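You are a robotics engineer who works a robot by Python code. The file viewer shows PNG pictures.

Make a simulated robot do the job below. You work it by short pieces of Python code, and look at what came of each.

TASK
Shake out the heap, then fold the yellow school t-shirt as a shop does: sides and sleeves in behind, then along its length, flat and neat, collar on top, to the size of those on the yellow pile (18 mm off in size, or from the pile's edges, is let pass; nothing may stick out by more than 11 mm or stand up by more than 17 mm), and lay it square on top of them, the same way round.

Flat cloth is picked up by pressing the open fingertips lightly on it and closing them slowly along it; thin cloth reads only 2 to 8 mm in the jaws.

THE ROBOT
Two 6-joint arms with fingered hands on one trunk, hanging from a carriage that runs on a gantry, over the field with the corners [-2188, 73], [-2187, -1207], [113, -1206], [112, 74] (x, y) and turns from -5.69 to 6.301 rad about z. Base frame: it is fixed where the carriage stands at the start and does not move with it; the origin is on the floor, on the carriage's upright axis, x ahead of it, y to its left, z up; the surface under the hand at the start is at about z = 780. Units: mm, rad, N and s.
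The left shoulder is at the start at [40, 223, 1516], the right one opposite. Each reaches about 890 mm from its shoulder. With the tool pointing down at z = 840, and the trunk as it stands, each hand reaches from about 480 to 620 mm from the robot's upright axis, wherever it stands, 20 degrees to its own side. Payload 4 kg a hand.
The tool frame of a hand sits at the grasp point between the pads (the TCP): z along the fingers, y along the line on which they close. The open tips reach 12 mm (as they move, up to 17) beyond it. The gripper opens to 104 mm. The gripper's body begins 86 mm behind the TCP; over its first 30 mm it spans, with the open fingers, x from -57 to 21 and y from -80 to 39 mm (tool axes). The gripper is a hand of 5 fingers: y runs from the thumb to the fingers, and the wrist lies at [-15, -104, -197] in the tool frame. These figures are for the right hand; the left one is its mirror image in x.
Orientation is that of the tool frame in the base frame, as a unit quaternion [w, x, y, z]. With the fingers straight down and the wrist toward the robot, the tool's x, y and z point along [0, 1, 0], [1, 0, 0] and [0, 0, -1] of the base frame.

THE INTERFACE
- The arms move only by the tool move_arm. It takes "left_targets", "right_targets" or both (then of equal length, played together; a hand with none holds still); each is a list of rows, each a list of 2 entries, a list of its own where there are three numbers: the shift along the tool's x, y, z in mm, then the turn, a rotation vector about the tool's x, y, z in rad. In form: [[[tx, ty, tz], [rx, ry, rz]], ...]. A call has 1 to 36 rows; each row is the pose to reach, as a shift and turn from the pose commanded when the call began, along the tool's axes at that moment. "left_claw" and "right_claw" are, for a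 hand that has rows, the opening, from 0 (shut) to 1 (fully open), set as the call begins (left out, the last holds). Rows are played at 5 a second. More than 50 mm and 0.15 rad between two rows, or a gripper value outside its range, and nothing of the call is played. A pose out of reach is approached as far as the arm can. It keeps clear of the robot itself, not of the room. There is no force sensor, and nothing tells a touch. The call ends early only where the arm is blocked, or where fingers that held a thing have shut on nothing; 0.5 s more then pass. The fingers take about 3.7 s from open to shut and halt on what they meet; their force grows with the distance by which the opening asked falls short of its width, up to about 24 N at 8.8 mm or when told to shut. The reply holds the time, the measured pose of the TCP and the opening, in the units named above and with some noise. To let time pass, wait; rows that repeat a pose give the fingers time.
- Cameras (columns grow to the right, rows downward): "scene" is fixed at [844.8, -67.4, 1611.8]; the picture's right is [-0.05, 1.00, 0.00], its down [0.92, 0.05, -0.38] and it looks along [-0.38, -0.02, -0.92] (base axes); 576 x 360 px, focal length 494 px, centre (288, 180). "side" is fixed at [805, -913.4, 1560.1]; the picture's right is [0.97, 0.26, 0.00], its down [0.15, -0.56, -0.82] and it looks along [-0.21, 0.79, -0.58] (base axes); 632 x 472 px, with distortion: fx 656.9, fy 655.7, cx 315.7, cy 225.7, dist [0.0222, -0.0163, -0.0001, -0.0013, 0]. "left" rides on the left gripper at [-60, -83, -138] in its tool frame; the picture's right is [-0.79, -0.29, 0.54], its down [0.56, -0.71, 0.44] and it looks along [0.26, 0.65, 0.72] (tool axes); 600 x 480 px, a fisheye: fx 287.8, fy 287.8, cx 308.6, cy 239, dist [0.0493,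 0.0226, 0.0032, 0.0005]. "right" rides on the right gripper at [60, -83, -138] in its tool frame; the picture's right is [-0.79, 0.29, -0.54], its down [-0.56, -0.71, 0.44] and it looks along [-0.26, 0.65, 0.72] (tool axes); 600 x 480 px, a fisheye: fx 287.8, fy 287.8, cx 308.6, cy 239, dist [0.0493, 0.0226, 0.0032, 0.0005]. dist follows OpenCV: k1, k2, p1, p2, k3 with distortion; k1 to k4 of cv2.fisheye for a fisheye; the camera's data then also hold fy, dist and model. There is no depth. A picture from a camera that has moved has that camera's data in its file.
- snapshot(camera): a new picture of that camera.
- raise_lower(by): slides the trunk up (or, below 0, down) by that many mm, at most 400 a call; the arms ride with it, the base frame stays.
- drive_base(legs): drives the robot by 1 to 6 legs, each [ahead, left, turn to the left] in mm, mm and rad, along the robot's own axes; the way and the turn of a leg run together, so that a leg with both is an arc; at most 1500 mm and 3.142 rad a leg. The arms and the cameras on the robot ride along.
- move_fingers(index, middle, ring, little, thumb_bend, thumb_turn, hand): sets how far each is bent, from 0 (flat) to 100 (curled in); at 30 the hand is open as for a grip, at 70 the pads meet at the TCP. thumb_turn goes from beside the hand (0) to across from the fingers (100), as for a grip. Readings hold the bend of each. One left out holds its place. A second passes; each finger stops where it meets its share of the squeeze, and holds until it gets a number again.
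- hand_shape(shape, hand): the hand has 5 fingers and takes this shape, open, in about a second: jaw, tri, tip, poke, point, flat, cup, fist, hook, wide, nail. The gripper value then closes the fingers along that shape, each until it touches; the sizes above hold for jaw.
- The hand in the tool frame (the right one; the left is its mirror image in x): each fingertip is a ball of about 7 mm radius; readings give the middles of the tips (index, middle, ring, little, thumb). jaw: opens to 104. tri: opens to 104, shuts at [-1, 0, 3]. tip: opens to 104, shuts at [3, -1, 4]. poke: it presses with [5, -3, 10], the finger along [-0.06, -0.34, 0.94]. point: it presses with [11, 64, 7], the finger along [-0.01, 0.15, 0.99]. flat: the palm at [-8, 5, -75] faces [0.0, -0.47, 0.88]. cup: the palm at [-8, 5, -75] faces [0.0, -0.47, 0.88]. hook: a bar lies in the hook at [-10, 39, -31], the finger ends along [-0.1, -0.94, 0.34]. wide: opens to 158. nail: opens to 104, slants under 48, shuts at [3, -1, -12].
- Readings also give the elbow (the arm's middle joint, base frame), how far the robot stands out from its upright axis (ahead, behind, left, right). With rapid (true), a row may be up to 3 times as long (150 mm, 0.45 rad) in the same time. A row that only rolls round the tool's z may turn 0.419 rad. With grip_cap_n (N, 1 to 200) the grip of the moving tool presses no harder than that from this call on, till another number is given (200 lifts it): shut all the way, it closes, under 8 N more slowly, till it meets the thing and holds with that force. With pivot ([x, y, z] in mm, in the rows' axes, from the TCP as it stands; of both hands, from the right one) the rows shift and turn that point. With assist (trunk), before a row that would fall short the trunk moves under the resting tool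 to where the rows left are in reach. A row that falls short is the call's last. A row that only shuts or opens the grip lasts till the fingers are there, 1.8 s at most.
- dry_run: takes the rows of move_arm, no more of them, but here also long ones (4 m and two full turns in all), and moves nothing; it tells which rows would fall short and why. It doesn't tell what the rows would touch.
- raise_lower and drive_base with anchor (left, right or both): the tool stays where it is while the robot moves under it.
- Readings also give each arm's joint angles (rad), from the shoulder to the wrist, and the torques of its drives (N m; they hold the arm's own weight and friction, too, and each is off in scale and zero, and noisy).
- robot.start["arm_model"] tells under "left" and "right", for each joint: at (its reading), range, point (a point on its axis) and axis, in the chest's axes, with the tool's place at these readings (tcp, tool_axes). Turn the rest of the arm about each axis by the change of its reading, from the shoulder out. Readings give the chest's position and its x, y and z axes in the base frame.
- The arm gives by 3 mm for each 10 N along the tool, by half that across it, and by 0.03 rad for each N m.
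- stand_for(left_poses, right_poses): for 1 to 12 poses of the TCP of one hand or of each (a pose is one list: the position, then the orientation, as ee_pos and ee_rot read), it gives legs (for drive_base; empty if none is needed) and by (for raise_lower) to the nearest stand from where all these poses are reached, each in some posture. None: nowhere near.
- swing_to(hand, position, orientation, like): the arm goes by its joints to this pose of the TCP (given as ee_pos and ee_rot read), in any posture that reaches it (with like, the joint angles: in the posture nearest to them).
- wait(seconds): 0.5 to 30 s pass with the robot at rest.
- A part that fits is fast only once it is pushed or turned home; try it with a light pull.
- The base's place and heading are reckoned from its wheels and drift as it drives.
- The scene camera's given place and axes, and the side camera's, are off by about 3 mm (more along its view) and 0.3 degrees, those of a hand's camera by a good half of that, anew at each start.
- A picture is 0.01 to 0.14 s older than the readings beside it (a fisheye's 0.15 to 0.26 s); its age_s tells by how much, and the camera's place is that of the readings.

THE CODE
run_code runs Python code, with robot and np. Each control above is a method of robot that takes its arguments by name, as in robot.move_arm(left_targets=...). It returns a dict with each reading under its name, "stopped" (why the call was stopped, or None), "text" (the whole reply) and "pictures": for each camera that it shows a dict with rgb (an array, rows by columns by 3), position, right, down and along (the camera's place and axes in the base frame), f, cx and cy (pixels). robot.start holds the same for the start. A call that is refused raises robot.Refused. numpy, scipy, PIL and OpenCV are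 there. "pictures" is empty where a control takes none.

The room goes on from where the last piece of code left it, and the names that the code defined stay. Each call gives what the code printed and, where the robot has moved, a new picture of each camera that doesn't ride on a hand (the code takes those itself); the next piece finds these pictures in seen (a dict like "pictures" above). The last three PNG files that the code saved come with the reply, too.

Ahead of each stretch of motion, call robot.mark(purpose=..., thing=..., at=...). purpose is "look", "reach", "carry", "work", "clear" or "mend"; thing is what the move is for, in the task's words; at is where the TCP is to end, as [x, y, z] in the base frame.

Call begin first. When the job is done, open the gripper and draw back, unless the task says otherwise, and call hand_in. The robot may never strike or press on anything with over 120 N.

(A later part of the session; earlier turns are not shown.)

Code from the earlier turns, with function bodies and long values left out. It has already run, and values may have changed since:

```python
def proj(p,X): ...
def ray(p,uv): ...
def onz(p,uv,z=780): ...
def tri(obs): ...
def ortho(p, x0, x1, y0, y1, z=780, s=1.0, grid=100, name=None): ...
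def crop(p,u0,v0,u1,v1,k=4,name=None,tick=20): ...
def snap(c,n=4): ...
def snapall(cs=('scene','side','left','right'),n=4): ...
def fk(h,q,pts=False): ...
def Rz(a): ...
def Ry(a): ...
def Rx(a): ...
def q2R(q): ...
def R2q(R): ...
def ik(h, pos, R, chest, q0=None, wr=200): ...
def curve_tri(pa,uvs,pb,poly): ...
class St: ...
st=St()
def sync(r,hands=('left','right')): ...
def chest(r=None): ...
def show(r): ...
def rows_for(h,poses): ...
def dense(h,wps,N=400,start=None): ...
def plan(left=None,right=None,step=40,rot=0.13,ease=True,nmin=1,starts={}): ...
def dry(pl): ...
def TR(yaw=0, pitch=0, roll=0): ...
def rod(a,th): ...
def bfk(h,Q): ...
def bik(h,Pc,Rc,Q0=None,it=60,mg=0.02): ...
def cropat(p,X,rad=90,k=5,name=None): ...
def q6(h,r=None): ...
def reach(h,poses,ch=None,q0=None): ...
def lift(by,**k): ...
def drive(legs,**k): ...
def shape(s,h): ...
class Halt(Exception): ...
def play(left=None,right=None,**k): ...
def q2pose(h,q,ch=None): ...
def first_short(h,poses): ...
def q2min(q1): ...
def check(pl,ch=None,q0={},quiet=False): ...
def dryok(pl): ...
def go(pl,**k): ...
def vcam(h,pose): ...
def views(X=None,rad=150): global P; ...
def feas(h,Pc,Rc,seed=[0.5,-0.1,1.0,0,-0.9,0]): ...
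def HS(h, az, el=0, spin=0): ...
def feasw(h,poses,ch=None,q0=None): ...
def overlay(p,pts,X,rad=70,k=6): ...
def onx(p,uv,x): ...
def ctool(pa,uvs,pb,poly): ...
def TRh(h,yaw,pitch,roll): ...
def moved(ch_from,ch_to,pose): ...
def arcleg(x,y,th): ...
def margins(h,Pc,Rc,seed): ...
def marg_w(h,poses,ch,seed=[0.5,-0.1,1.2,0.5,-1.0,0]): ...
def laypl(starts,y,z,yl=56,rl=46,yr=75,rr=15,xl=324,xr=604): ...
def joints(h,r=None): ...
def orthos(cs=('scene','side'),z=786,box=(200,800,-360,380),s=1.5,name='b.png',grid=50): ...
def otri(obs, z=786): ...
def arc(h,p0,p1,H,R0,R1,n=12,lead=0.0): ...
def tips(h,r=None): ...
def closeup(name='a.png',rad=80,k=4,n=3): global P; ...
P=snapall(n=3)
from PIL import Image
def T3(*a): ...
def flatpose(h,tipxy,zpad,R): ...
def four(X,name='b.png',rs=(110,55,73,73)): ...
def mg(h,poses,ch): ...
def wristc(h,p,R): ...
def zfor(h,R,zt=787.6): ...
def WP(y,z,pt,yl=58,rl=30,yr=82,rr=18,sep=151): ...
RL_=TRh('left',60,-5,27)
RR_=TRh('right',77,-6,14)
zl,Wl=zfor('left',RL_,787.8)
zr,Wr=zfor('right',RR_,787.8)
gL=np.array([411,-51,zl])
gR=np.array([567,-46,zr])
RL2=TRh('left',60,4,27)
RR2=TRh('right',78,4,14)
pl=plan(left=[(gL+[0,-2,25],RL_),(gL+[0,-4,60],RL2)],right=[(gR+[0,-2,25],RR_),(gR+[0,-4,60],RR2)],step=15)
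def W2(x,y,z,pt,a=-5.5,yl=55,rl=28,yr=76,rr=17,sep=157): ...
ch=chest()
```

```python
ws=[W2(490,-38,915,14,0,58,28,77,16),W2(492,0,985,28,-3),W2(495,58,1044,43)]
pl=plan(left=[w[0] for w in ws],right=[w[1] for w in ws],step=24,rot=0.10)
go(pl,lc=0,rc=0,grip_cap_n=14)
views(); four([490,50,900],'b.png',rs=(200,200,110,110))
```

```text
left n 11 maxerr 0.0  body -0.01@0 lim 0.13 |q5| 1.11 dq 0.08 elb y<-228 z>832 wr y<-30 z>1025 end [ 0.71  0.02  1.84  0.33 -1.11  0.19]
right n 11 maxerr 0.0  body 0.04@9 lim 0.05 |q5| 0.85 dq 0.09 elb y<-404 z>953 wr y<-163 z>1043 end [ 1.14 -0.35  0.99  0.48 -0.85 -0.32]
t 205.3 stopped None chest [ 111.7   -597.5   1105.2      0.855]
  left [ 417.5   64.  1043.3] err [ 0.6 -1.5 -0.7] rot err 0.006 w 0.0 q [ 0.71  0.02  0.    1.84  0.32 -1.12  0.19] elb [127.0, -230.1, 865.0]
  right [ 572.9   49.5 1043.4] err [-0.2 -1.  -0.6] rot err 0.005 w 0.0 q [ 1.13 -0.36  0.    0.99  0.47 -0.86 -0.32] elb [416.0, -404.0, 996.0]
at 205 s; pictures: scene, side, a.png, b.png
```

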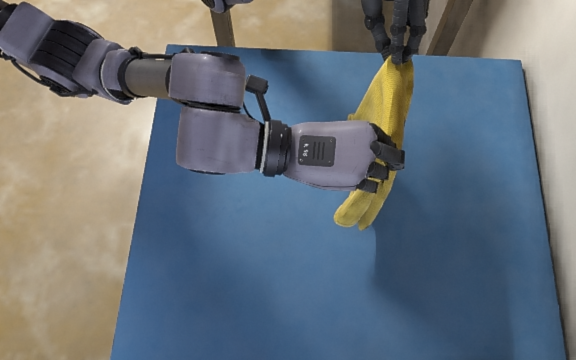

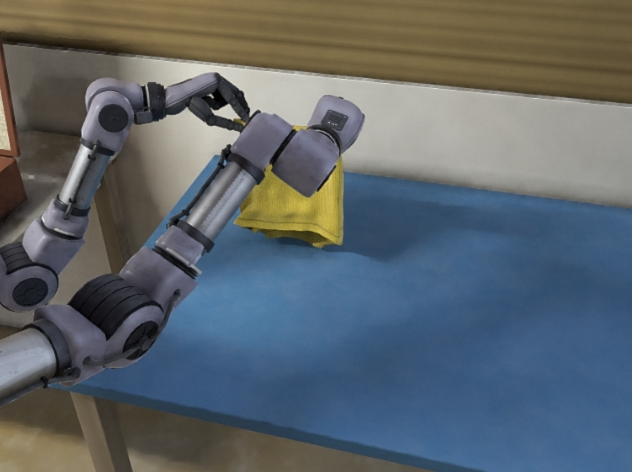

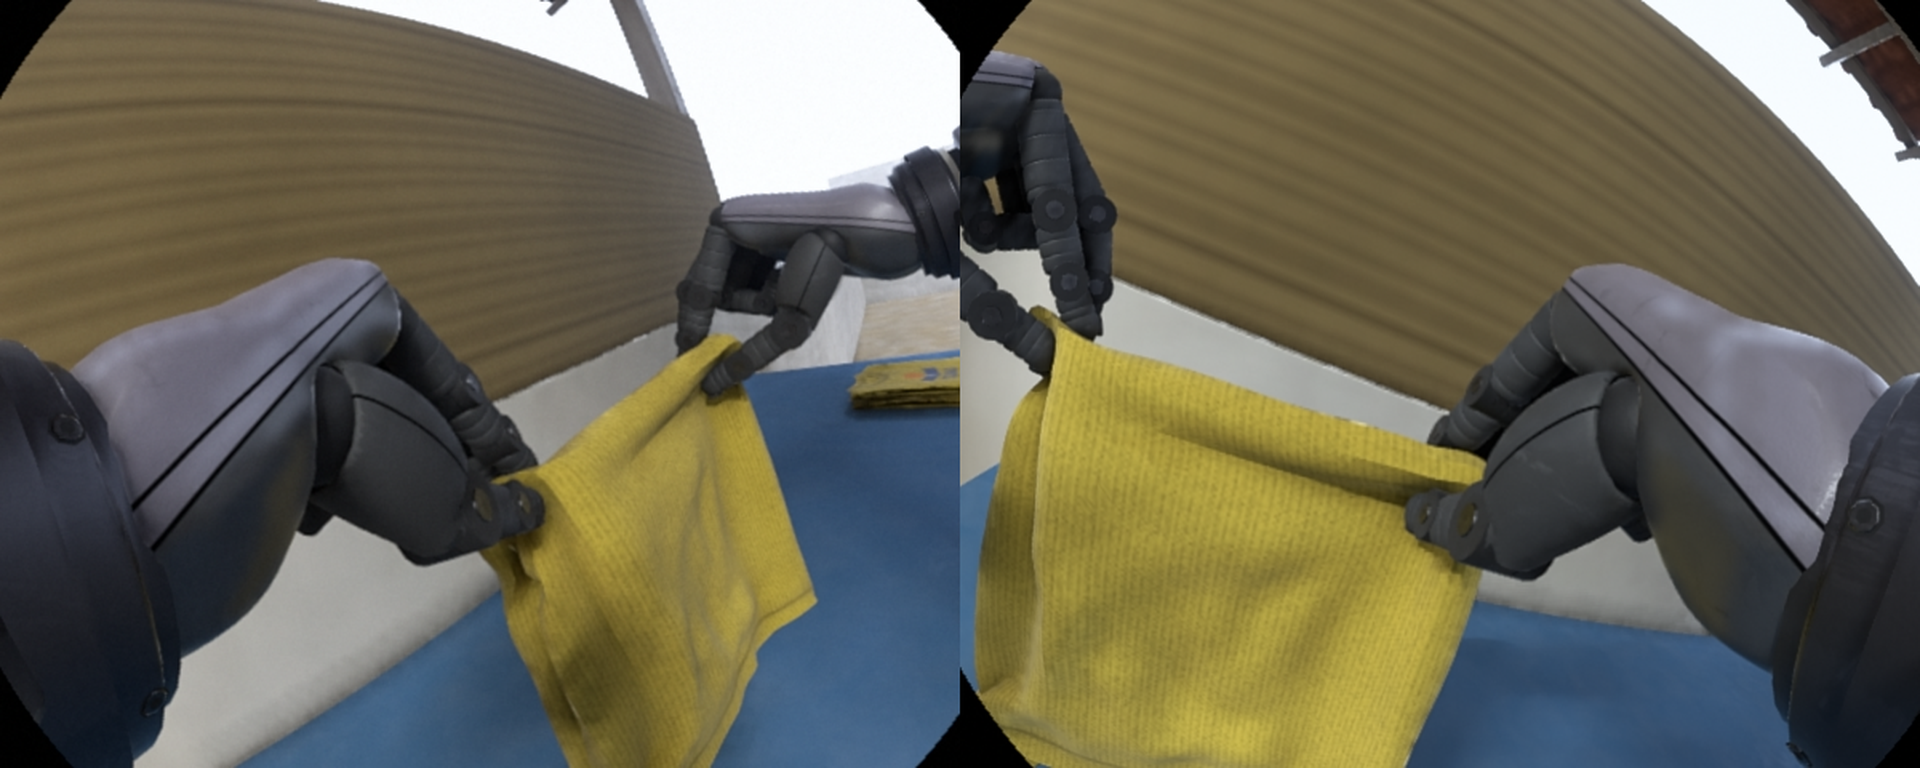

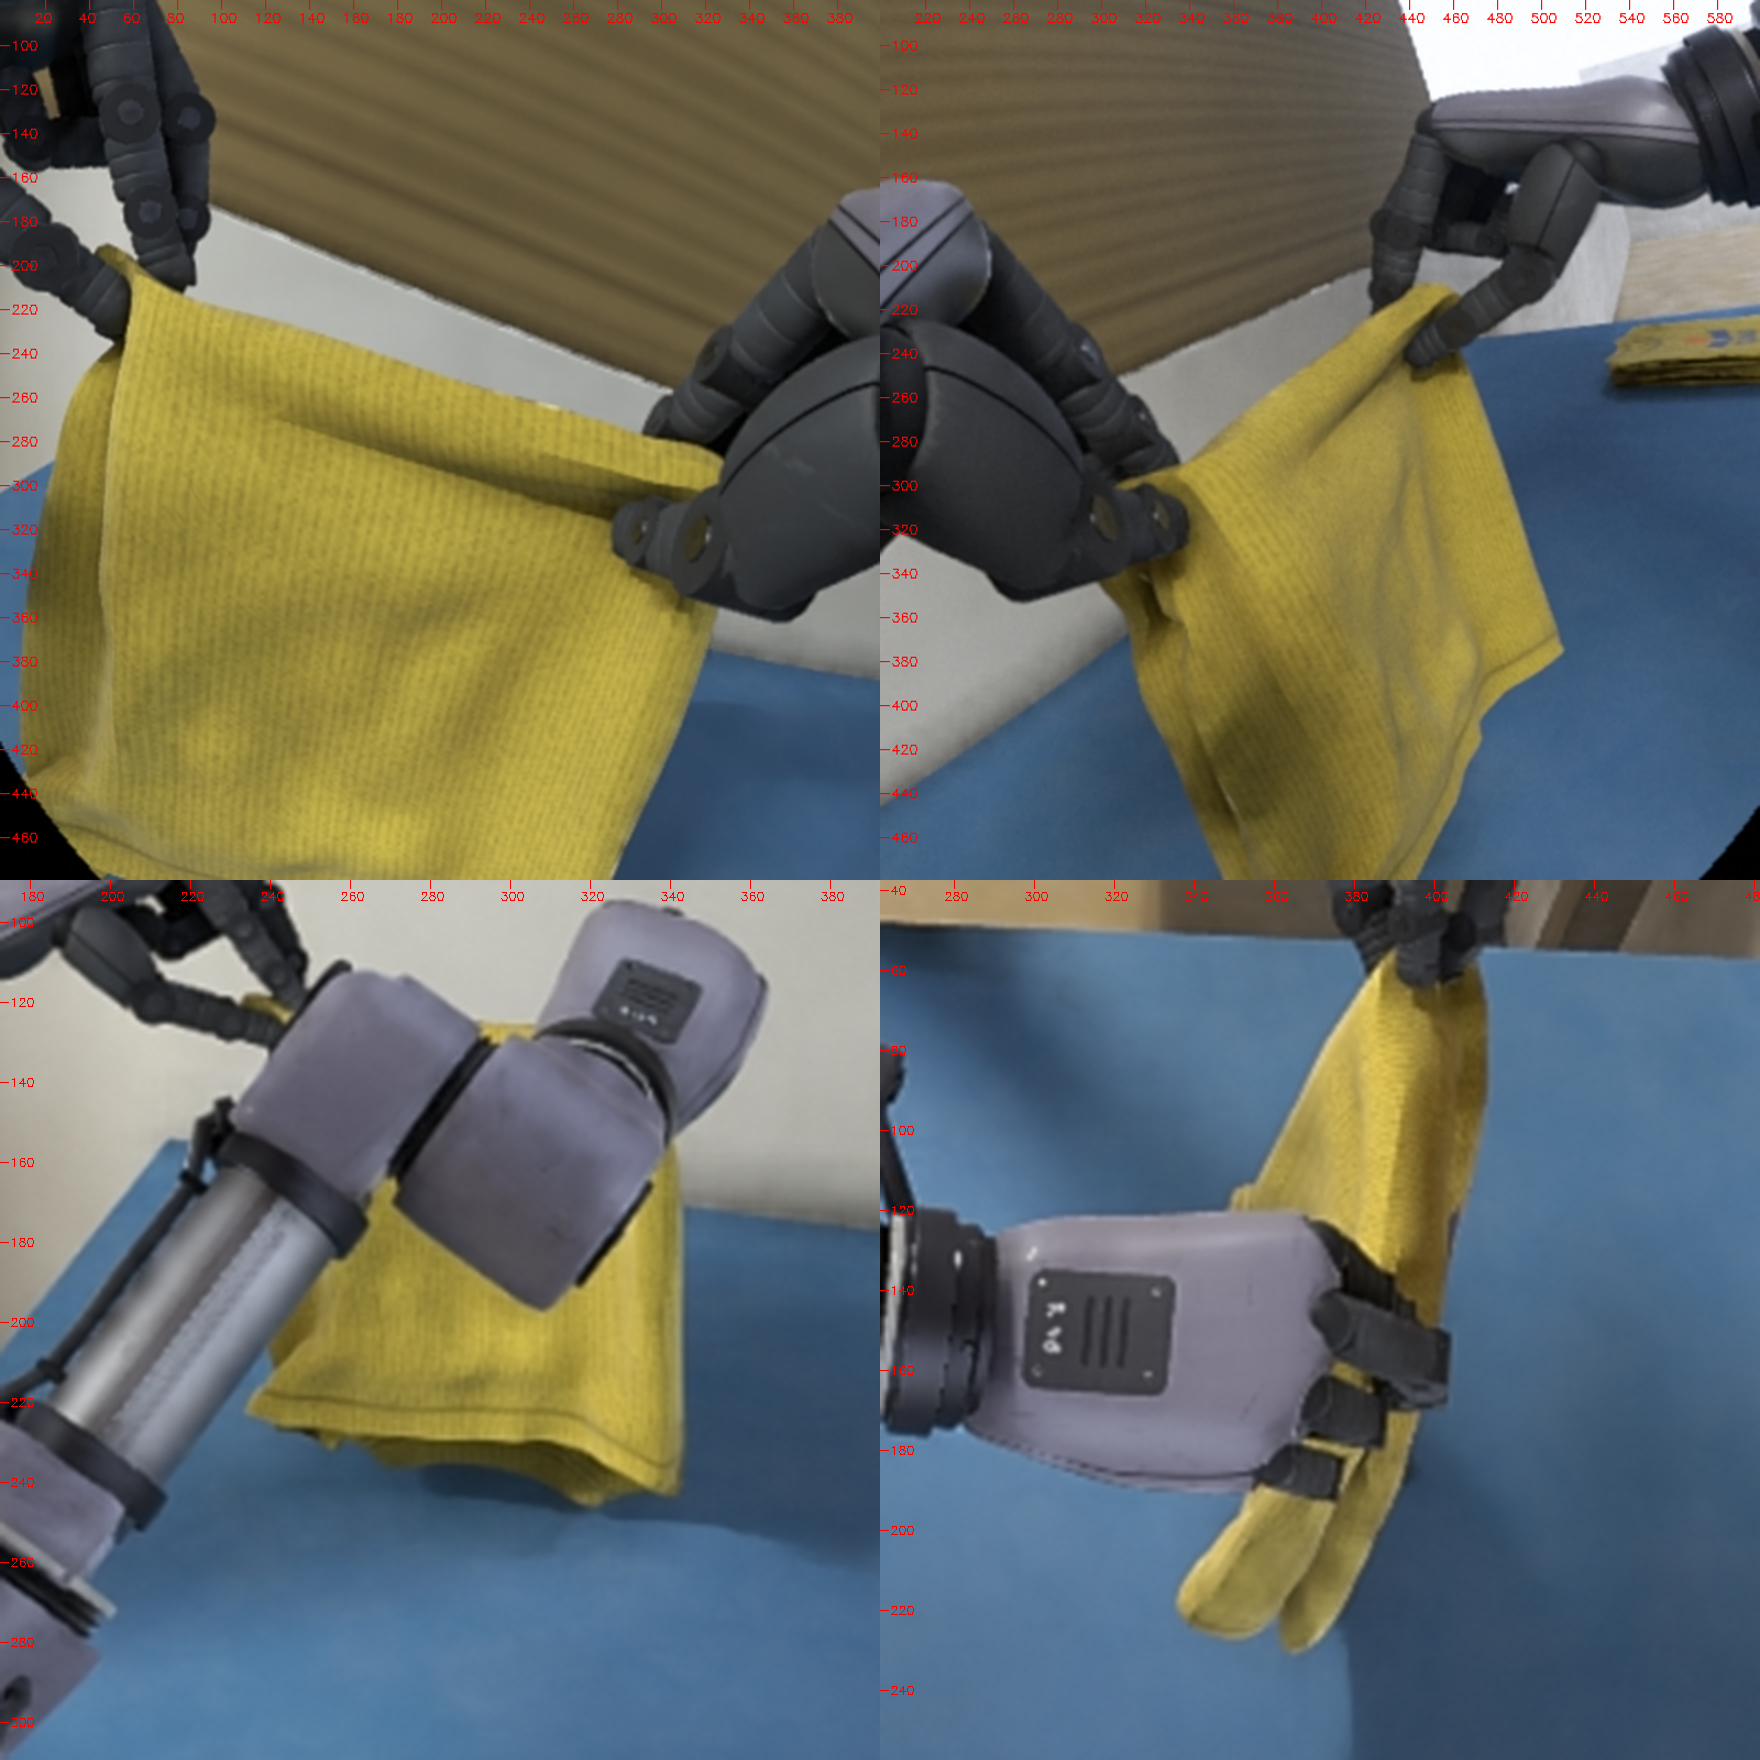

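```python
P28=P
ws=[W2(495,55,1022,41),W2(492,15,990,33),W2(489,-28,942,23)]
go(plan(left=[w[0] for w in ws],right=[w[1] for w in ws],step=20,rot=0.10))
ch=chest(); drive([arcleg(ch[0]-7,ch[1]-85,ch[3])])
views(); four([490,-30,850],'b.png',rs=(200,200,110,110))
```

```text
left n 8 maxerr 0.0  body 0.11@7 lim 0.23 |q5| 1.11 dq 0.07 elb y<-231 z>833 wr y<-30 z>1055 end [ 0.56 -0.17  1.98  0.15 -1.43  0.25]
right n 8 maxerr 0.0  body 0.04@2 lim 0.05 |q5| 0.86 dq 0.08 elb y<-405 z>936 wr y<-163 z>1071 end [ 0.93 -0.35  1.27  0.31 -1.27 -0.19]
t 209.3 stopped None chest [ 111.6   -597.2   1105.3      0.855]
  left [410.9 -22.1 941.9] err [ 0.  -1.6 -0.1] rot err 0.005 w 0.0 q [ 0.56 -0.17  0.    1.98  0.15 -1.43  0.24] elb [147.0, -305.0, 833.0]
  right [567.2 -35.6 941.8] err [ 0.1 -0.1 -0.2] rot err 0.003 w 0.0 q [ 0.93 -0.35  0.    1.27  0.3  -1.27 -0.19] elb [400.0, -428.0, 935.0]
t 210.7 stopped None chest [ 105.5   -682.3   1105.2      0.855]
  left [ 405.  -107.   941.1] err [0. 0. 0.] rot err 0.000 w 0.0 q [ 0.56 -0.17  0.    1.98  0.15 -1.43  0.24] elb [141.0, -388.0, 833.0]
  right [ 560.4 -121.1  940.7] err [0. 0. 0.] rot err 0.000 w 0.0 q [ 0.92 -0.35  0.    1.28  0.3  -1.27 -0.19] elb [393.0, -512.0, 935.0]
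at 211 s; pictures: scene, side, a.png, b.png
```

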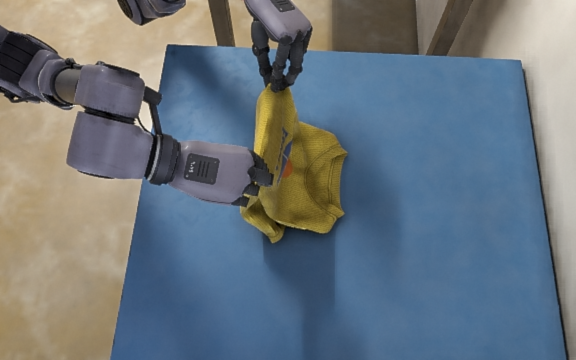

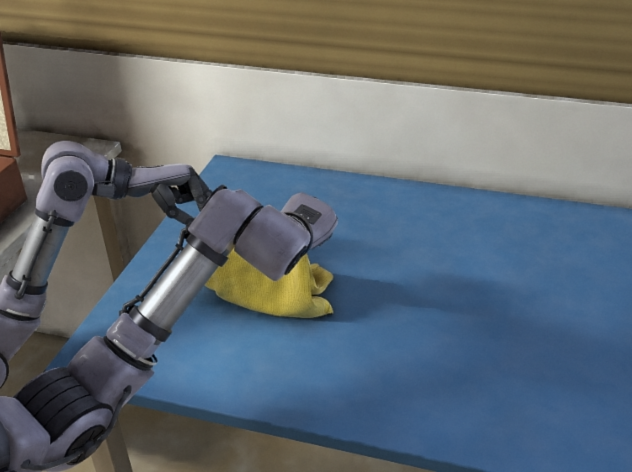

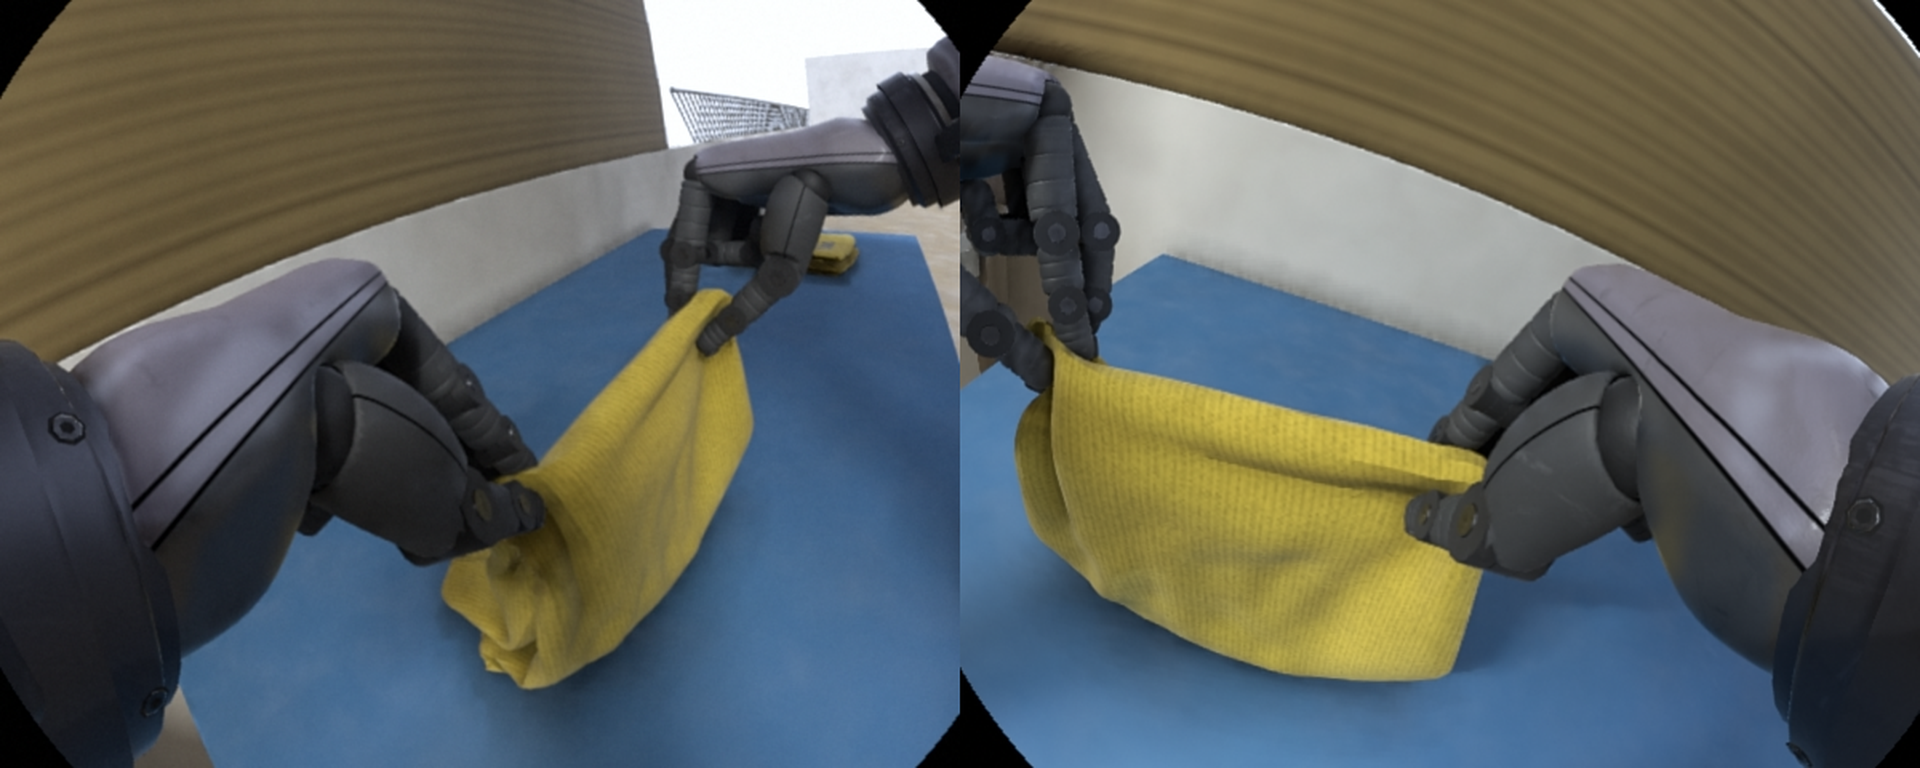

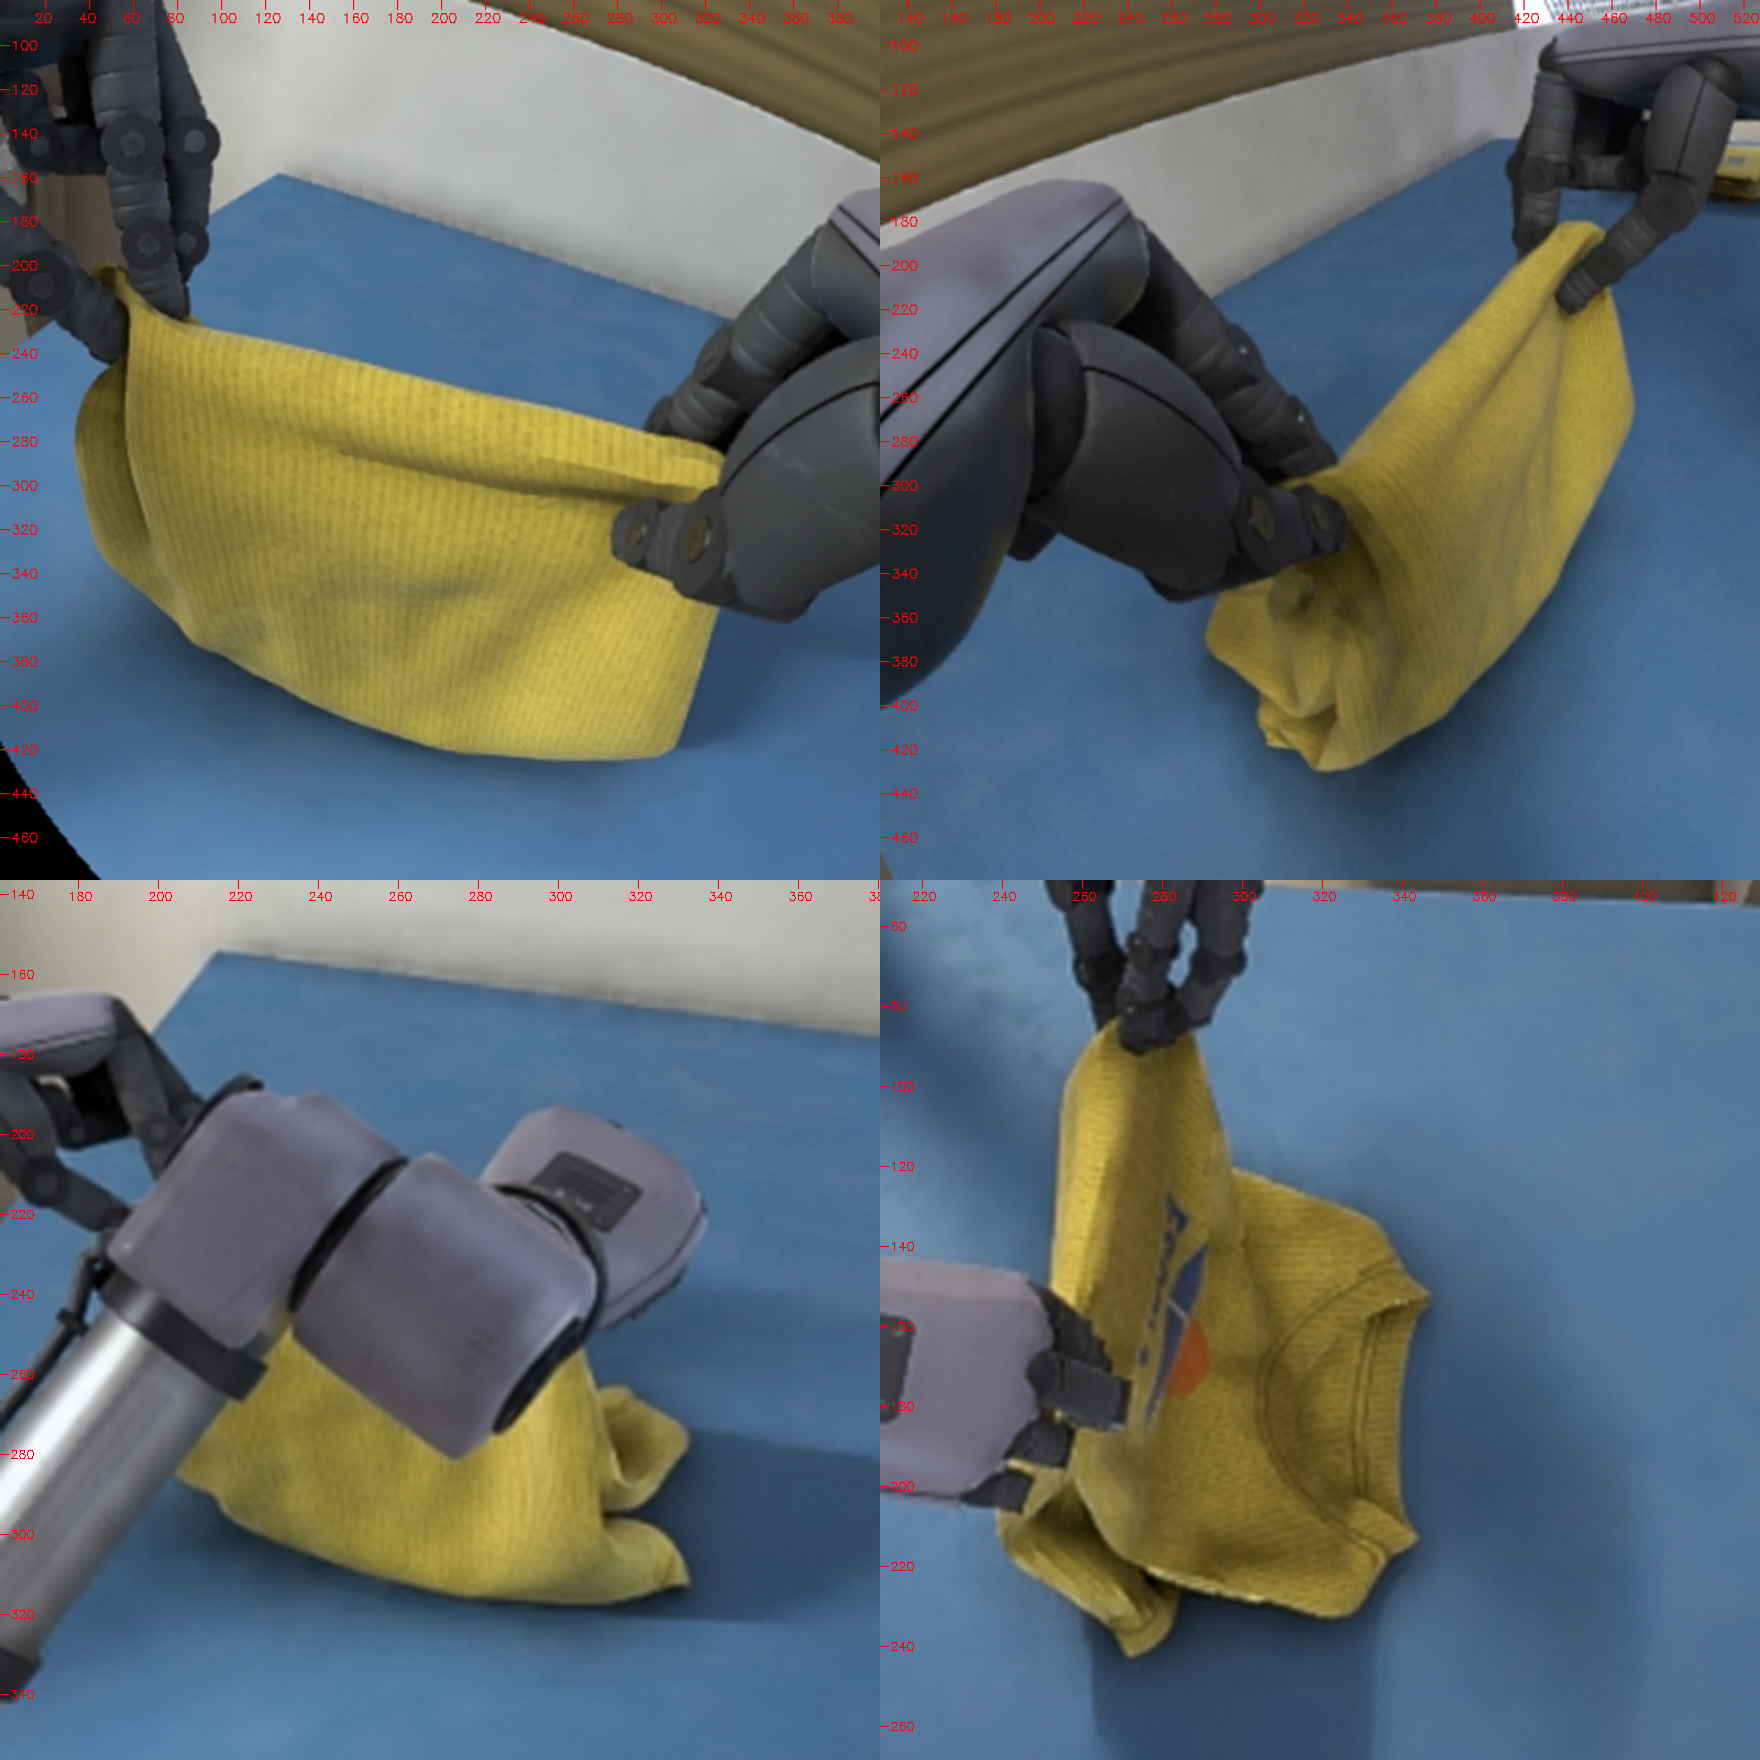

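```python
P29=P
print('hem corner',T3(('scene',272,242),('side',332.5,312.5)))
print('shoulder',T3(('scene',329,232),('side',332.5,276)))
print('tips',np.round(onz(P['scene'],(344,213),788)),np.round(onz(P['scene'],(347,153),788)),'near shoulder',np.round(onz(P['scene'],(333,132),792)),np.round(onz(P['scene'],(298,120),800)))
A=[np.asarray(Image.fromarray(np.asarray(cropat(pp[c],np.array(X),r,10))).resize((640,640))) for pp,c,X,r in ((P29,'scene',[600,-70,800.],40),(P29,'side',[600,-70,800.],40),(P29,'left',[390,-50,820.],60),(P28,'scene',[590,40,850.],40),(P28,'side',[560,40,830.],40),(P28,'side',[420,40,830.],40))]
Image.fromarray(np.vstack([np.hstack(A[:3]),np.hstack(A[3:])])).save('a.png')
print('hang far hem corner',tri([(P28['scene'],(337,219)),(P28['side'],(341,243))]))
```

```text
hem corner (array([ 621.8, -105.8,  792.5]), [0.3, 0.3])
shoulder (array([598.5,  -9. , 790.4]), [0.4, 0.4])
tips [562.  17. 788.] [445.  22. 788.] near shoulder [405.  -5. 792.] [387. -72. 800.]
hang far hem corner (array([605.5,  -2.5, 865.8]), [5.7, 5.7])
at 211 s; pictures: a.png
```

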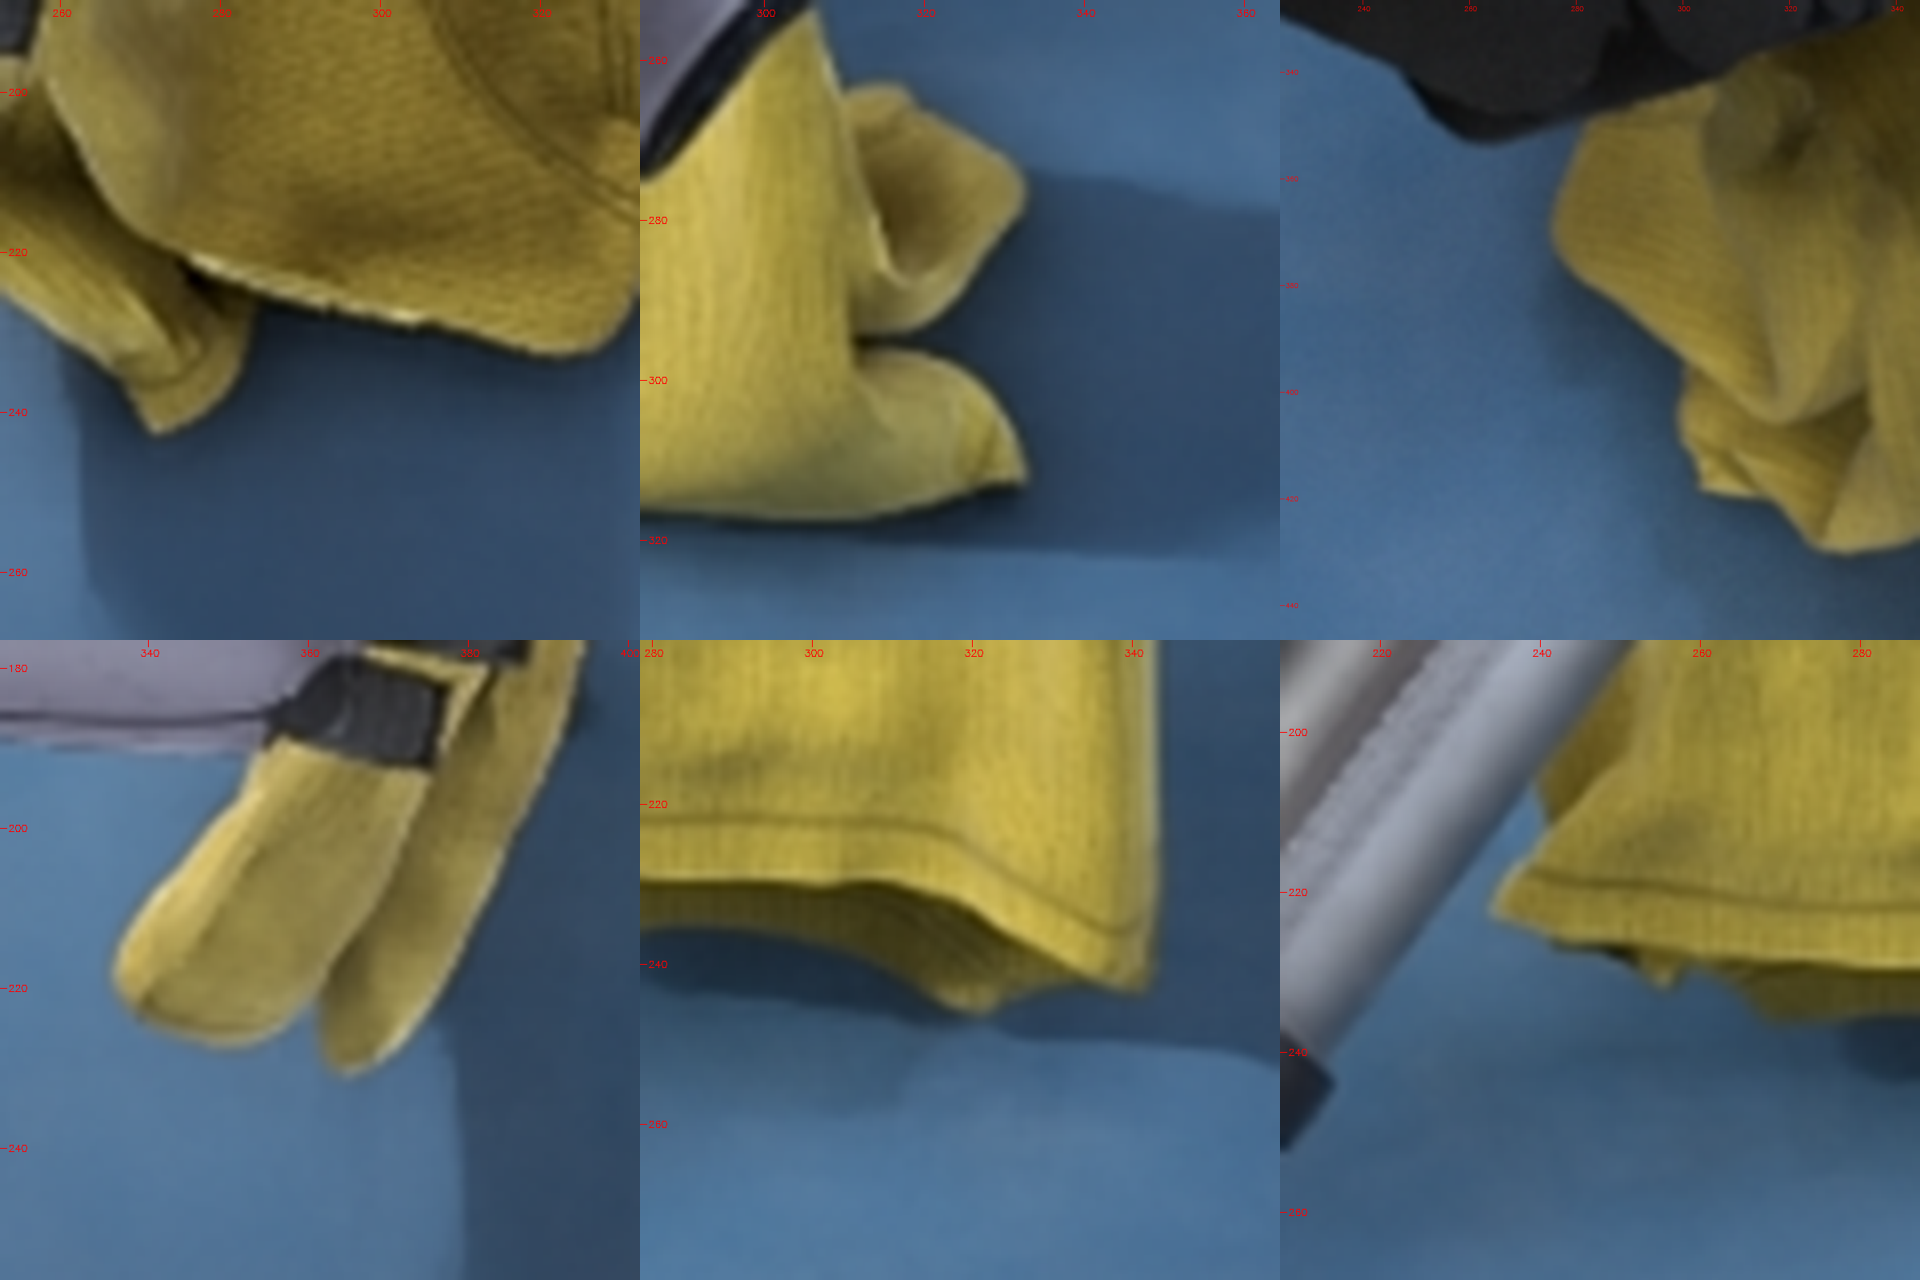

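```python
robot.mark(purpose='mend',thing='yellow school t-shirt (hem half buckled while laying)',at=[425,215,1044])
ws=[W2(486,-75,995,32),W2(489,-27,1046,43)]
go(plan(left=[w[0] for w in ws],right=[w[1] for w in ws],step=30,rot=0.12))
ch=chest(); drive([arcleg(111,ch[1]+235,ch[3])])
views(); four([495,205,900],'b.png',rs=(200,200,110,110))
```

```text
left n 6 maxerr 0.0  body 0.13@0 lim 0.25 |q5| 1.12 dq 0.08 elb y<-312 z>836 wr y<-115 z>1060 end [ 0.72  0.02  1.84  0.33 -1.12  0.19]
right n 6 maxerr 0.0  body 0.04@4 lim 0.05 |q5| 0.85 dq 0.10 elb y<-489 z>940 wr y<-248 z>1076 end [ 1.14 -0.35  0.99  0.48 -0.85 -0.32]
t 212.6 stopped None chest [ 105.5   -681.7   1105.2      0.855]
  left [ 410.8  -18.2 1046.8] err [-0.1  1.3  0.8] rot err 0.005 w 0.0 q [ 0.72  0.03  0.    1.84  0.34 -1.12  0.19] elb [120.0, -310.0, 867.0]
  right [ 567.2  -34.  1046.9] err [0.1 0.5 0.9] rot err 0.004 w 0.0 q [ 1.14 -0.35  0.    0.99  0.48 -0.86 -0.32] elb [411.0, -489.0, 998.0]
t 214.7 stopped None chest [ 111.2   -447.9   1105.3      0.855]
  left [ 416.4  215.3 1046.8] err [0. 0. 0.] rot err 0.000 w 0.0 q [ 0.72  0.03  0.    1.84  0.34 -1.12  0.19] elb [126.0, -78.0, 867.0]
  right [ 572.7  199.7 1047. ] err [0. 0. 0.] rot err 0.000 w 0.0 q [ 1.14 -0.35  0.    0.99  0.48 -0.86 -0.32] elb [416.0, -255.0, 998.0]
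at 215 s; pictures: scene, side, a.png, b.png
```

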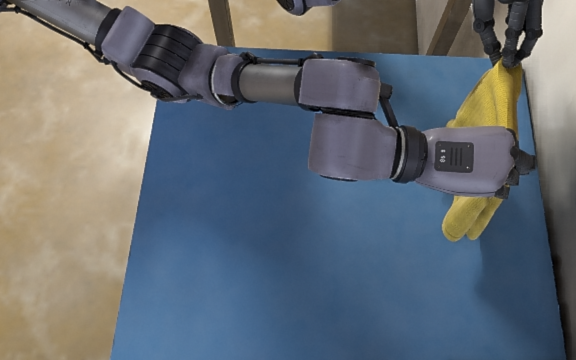

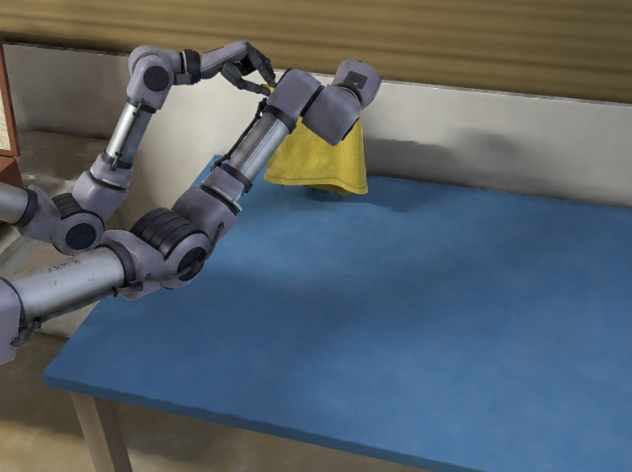

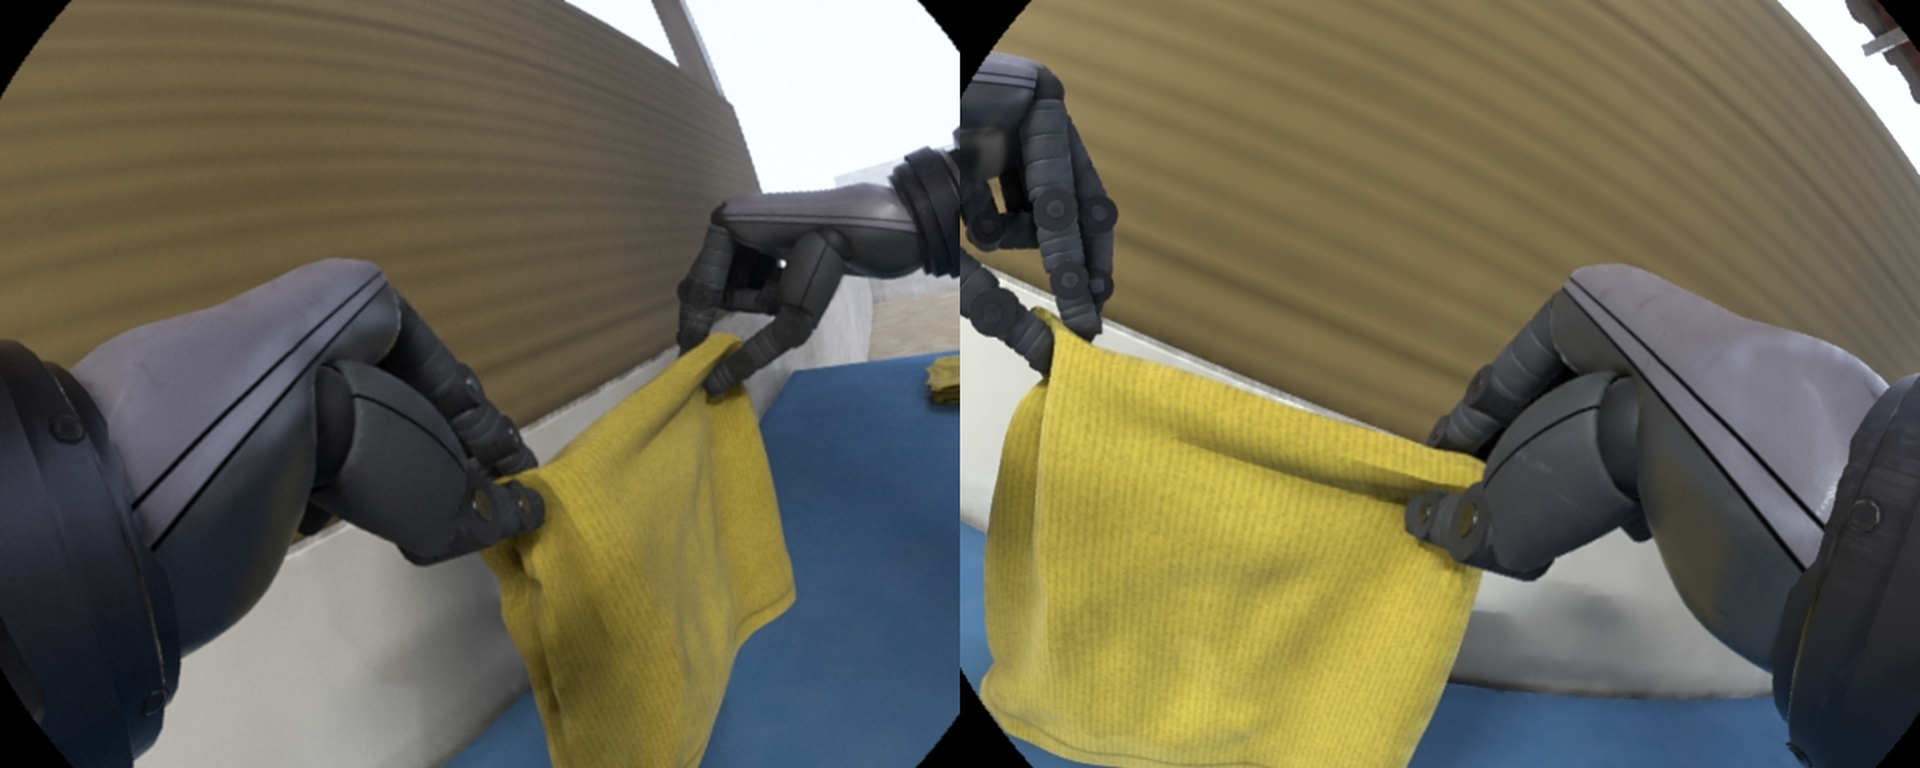

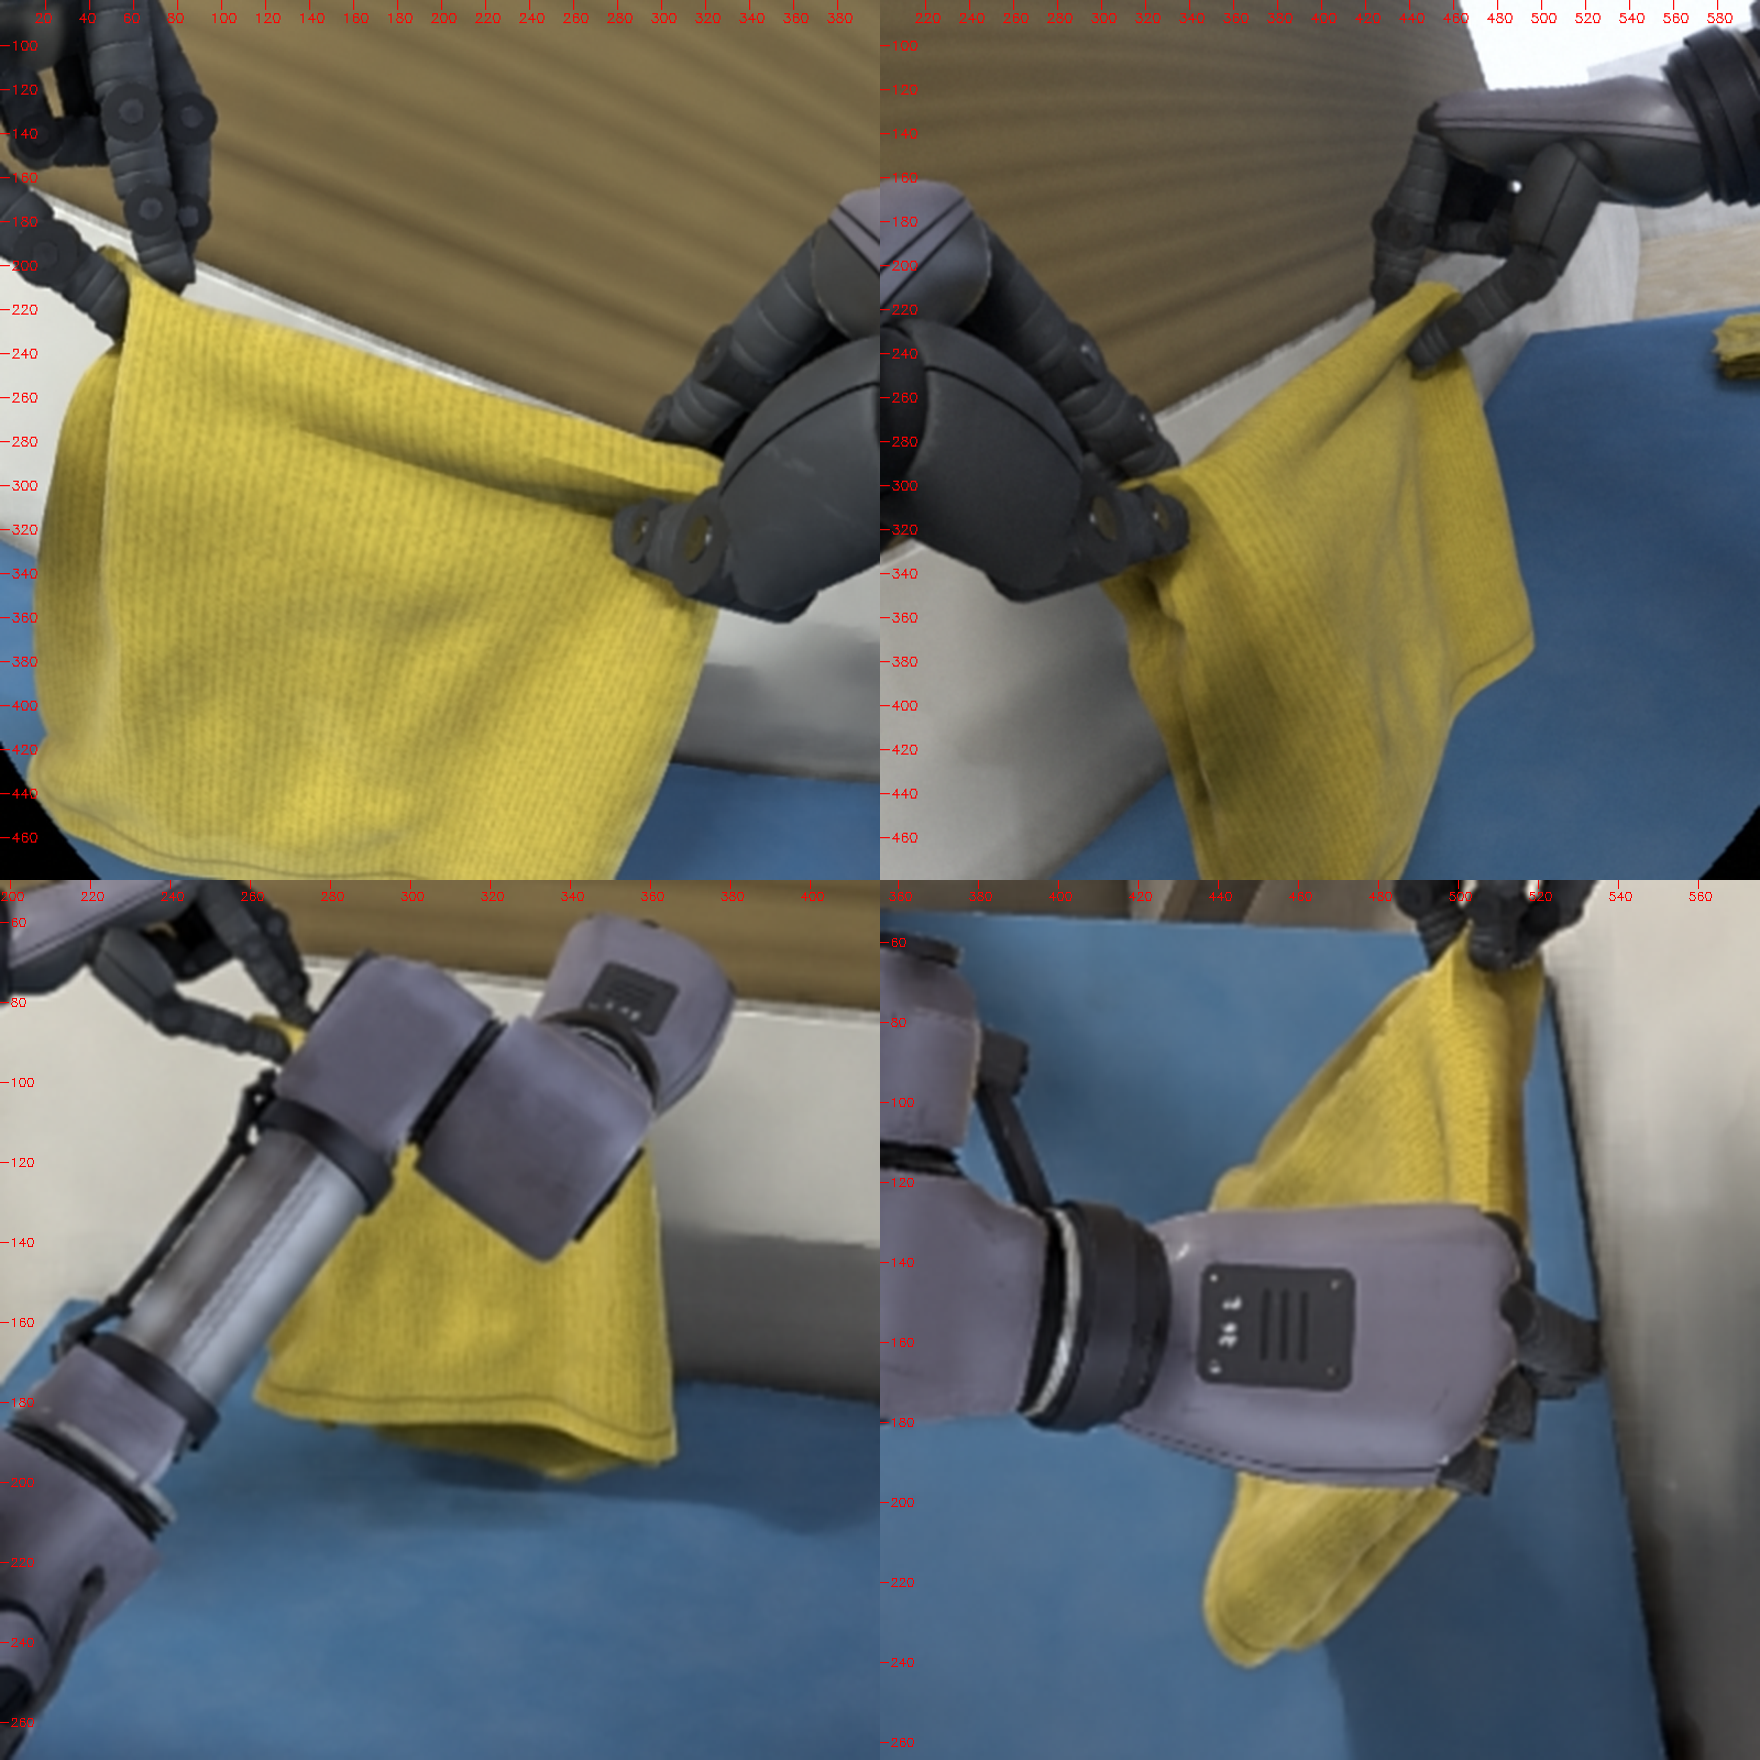

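```python
P30=P
print('far hem corner',T3(('scene',440,232),('side',362,195),('left',496,373)))
print('far hem outer',T3(('scene',448,240.5),('side',366,192)))
print('near hem corner',T3(('scene',441,118),('side',261,178),('right',8,432)))
print('collar far tip', np.round(onx(P['side'],(340,199),548)), 'hem mid',np.round(onx(P['side'],(315,184),490)))
```

```text
far hem corner (array([611. , 165.3, 856.9]), [3.6, 5.1, 3.3])
far hem outer (array([623.5, 171. , 865.4]), [2.2, 2.2])
near hem corner (array([402.8, 179.5, 859.6]), [3.1, 2.3, 3.9])
collar far tip [548. 270. 776.] hem mid [490. 275. 802.]
at 215 s; pictures: none, as the robot has not moved
```

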